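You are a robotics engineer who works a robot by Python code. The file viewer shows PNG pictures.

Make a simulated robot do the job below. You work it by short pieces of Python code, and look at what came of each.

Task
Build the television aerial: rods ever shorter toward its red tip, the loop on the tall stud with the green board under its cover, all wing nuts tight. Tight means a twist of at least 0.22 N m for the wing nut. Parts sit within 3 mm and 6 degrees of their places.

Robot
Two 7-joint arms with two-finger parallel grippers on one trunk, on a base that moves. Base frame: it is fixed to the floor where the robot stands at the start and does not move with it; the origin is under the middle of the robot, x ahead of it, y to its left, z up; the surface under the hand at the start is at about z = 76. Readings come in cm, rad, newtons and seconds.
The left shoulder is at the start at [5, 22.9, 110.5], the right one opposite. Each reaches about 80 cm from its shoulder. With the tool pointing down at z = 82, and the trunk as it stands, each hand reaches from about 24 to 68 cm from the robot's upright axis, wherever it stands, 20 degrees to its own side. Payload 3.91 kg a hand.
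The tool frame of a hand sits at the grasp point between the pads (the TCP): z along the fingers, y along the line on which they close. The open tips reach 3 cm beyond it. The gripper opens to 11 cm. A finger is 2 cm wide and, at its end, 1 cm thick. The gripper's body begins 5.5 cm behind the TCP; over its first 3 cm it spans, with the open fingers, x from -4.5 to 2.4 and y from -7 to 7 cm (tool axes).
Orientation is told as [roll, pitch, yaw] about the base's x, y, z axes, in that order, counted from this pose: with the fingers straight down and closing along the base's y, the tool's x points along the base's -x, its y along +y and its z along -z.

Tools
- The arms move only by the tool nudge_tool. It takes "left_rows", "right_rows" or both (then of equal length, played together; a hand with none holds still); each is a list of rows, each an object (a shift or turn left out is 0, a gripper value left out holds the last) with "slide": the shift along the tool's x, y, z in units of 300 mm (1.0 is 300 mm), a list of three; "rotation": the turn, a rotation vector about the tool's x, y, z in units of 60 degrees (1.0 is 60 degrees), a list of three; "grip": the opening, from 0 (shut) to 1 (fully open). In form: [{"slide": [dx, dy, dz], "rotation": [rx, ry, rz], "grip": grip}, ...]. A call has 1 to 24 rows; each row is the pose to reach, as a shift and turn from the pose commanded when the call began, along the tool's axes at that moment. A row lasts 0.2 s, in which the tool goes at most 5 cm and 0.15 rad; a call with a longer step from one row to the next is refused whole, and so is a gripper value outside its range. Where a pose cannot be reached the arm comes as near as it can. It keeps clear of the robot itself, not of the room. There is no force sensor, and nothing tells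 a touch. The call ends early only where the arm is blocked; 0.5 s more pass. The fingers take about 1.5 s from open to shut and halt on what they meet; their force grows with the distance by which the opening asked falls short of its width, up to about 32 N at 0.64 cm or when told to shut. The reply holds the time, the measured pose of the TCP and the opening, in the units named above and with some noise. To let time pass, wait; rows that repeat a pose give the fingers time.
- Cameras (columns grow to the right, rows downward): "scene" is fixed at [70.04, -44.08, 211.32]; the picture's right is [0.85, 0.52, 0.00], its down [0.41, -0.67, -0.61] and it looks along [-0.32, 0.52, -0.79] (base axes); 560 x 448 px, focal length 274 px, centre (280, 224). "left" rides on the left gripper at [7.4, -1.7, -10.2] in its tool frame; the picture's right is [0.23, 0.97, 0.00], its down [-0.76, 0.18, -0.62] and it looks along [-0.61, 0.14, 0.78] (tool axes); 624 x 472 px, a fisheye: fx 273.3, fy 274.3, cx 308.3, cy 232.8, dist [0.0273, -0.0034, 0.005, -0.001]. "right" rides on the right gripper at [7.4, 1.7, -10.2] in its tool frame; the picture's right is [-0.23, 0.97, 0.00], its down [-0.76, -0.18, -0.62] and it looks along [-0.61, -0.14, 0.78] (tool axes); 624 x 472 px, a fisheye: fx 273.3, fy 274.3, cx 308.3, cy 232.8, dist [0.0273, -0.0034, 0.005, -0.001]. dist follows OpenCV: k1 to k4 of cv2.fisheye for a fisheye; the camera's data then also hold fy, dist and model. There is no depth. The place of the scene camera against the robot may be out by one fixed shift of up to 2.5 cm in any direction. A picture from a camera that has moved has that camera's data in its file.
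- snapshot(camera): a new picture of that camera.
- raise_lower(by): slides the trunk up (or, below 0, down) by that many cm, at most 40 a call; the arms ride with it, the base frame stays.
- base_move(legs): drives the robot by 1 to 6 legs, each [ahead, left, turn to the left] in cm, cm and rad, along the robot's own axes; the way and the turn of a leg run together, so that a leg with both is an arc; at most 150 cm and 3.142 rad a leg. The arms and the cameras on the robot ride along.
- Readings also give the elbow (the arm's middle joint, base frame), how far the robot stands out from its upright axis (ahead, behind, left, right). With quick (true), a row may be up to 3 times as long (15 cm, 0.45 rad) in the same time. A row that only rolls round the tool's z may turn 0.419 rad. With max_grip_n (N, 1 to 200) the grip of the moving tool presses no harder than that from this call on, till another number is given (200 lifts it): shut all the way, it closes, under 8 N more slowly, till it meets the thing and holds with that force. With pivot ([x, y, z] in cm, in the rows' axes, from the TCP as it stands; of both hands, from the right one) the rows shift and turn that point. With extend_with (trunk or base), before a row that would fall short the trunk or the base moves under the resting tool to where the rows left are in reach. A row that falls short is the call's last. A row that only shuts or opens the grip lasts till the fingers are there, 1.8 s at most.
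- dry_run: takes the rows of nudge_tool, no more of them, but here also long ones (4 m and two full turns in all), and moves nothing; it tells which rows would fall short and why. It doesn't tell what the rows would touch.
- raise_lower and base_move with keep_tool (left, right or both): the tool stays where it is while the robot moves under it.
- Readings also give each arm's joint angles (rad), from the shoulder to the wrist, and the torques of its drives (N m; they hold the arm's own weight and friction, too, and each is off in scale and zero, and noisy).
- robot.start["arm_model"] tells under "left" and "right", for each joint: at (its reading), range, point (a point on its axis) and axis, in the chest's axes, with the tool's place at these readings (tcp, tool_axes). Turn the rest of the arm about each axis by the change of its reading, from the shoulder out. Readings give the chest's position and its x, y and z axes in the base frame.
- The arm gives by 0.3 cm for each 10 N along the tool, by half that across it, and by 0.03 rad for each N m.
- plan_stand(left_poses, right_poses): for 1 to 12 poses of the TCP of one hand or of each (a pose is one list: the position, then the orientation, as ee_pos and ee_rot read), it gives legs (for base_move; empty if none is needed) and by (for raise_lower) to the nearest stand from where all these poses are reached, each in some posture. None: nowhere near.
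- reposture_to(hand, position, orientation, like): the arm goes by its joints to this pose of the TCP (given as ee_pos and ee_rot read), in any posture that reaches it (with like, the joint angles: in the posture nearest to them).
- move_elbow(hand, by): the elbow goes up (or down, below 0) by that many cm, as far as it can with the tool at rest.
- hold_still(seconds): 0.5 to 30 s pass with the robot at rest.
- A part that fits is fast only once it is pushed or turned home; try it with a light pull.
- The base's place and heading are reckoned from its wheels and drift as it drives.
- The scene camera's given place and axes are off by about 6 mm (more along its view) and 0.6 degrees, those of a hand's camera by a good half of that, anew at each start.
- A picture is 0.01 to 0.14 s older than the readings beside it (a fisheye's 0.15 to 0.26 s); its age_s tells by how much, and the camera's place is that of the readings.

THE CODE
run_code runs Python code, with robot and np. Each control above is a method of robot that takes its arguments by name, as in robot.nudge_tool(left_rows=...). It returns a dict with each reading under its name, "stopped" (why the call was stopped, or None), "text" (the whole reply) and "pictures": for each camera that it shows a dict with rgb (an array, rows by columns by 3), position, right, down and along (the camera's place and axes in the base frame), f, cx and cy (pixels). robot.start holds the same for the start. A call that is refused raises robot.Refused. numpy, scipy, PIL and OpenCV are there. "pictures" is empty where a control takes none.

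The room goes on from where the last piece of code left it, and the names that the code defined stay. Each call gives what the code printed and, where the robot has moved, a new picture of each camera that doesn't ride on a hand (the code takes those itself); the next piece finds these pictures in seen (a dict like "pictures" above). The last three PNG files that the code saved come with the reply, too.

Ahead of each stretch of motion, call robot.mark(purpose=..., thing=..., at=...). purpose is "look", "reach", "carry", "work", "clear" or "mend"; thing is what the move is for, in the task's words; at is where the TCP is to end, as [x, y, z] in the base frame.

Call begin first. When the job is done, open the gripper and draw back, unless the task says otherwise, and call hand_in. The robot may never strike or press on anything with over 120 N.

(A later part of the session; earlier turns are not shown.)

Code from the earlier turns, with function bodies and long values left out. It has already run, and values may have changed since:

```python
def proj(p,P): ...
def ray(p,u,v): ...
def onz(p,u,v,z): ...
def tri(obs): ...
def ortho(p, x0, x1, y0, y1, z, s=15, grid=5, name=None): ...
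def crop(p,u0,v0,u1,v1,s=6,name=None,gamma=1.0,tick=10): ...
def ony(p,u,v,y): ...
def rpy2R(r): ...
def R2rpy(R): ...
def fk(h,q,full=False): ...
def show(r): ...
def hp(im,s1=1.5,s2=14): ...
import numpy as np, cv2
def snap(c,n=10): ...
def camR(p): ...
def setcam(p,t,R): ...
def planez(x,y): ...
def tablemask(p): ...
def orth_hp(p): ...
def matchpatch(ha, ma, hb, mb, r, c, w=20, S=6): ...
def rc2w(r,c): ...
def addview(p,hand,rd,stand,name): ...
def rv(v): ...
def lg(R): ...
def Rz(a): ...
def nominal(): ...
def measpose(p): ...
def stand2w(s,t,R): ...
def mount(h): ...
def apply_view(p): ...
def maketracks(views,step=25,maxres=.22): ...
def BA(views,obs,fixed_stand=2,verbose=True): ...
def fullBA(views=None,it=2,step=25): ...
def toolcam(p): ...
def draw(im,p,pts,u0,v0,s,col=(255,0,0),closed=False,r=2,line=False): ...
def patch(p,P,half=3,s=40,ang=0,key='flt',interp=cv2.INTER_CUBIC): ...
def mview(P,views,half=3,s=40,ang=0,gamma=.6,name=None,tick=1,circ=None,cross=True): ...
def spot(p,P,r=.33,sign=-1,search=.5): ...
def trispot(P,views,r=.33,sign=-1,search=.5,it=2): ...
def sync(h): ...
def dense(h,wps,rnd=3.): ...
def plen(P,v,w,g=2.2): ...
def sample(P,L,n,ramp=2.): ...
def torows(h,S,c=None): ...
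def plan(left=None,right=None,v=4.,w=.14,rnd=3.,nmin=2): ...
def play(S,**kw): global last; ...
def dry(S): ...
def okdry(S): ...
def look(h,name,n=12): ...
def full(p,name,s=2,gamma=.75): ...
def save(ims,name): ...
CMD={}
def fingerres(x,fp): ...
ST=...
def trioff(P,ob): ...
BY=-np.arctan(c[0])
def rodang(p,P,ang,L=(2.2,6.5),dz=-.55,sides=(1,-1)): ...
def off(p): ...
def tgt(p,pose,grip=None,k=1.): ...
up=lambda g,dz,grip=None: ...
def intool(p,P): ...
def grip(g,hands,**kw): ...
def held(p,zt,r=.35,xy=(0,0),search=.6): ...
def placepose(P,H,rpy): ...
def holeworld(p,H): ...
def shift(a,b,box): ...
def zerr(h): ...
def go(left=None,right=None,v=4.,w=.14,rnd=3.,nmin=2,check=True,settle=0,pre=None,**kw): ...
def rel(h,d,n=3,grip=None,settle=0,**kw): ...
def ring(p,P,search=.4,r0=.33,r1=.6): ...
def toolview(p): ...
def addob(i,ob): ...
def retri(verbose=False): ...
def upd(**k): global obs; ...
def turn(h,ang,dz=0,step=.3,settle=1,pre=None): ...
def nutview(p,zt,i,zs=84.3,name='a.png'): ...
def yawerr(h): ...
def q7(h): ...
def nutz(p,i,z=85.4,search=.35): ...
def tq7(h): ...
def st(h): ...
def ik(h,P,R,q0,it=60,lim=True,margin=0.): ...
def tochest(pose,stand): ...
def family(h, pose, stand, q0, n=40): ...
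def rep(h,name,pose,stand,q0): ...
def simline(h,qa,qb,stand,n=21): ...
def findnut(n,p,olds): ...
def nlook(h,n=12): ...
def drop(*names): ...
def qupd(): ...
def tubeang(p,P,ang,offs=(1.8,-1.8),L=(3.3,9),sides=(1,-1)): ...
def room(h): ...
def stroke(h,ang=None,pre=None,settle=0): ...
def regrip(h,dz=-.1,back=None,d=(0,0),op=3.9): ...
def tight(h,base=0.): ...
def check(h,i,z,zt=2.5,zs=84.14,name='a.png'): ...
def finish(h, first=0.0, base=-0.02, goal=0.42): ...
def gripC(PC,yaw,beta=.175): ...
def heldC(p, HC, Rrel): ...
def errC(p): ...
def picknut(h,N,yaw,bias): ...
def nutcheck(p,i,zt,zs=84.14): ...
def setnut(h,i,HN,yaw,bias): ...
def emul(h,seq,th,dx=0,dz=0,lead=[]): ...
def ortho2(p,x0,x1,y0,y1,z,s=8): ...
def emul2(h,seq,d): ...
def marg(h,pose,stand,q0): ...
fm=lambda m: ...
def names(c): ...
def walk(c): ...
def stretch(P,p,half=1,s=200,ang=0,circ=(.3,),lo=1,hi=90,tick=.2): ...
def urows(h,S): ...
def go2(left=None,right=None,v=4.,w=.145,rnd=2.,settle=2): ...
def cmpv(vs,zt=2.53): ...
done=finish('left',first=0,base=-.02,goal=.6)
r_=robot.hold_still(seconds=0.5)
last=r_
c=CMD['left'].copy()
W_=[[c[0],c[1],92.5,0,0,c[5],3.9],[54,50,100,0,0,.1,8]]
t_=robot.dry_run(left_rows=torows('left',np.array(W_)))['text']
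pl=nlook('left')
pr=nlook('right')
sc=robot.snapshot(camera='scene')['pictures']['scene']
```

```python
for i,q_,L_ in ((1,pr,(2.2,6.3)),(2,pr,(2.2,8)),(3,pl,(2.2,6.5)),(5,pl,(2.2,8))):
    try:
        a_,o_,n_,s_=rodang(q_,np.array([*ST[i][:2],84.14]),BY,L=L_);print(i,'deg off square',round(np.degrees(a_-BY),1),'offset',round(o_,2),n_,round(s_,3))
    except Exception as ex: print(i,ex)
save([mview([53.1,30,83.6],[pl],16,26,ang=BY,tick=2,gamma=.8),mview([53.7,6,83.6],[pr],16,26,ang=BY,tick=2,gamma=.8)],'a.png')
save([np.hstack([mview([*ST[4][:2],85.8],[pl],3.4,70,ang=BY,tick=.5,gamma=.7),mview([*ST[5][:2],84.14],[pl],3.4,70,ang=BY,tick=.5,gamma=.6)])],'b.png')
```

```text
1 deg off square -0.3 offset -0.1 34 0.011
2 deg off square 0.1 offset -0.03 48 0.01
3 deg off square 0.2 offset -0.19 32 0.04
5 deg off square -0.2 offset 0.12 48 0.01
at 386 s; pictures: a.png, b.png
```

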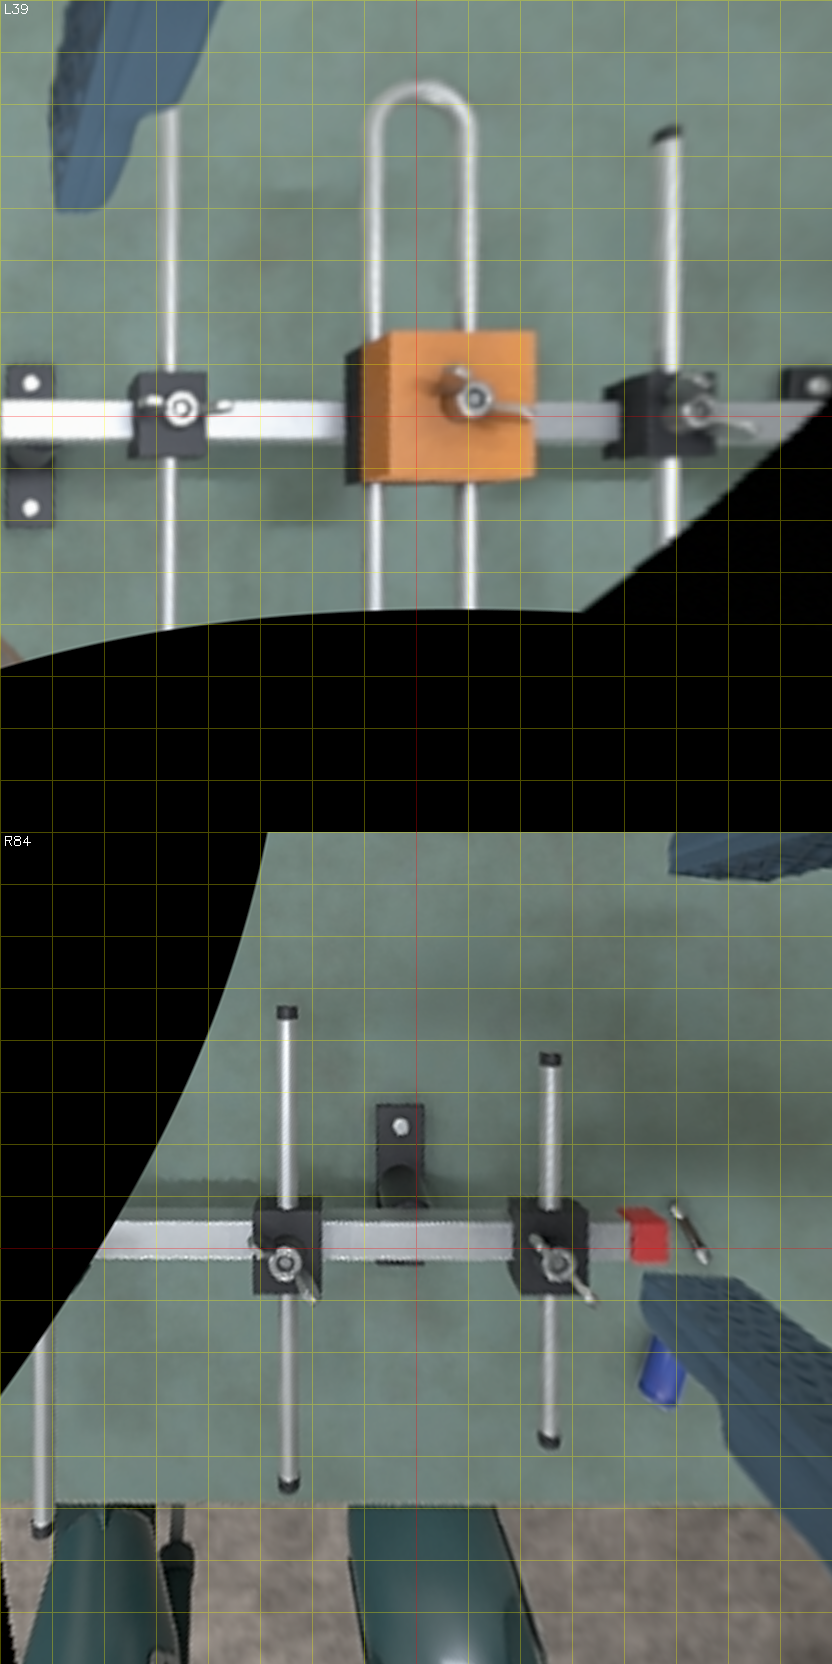

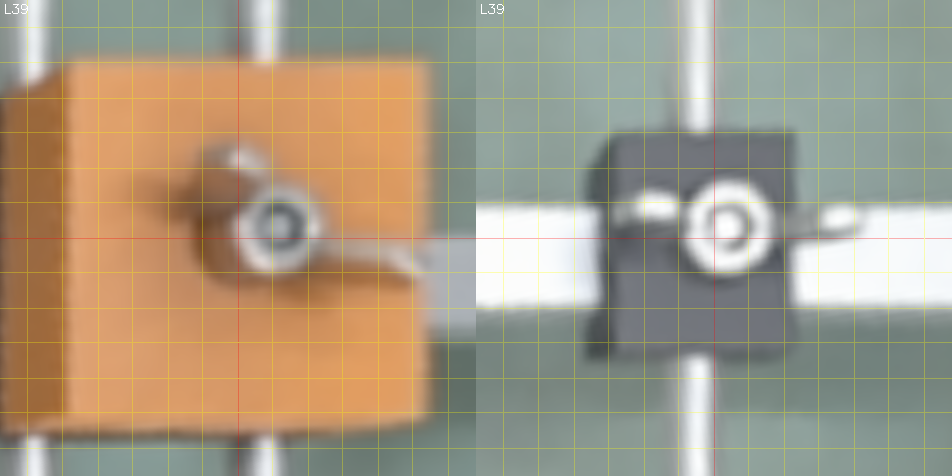

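Request:
hand_in()

```text
Handed in.
```

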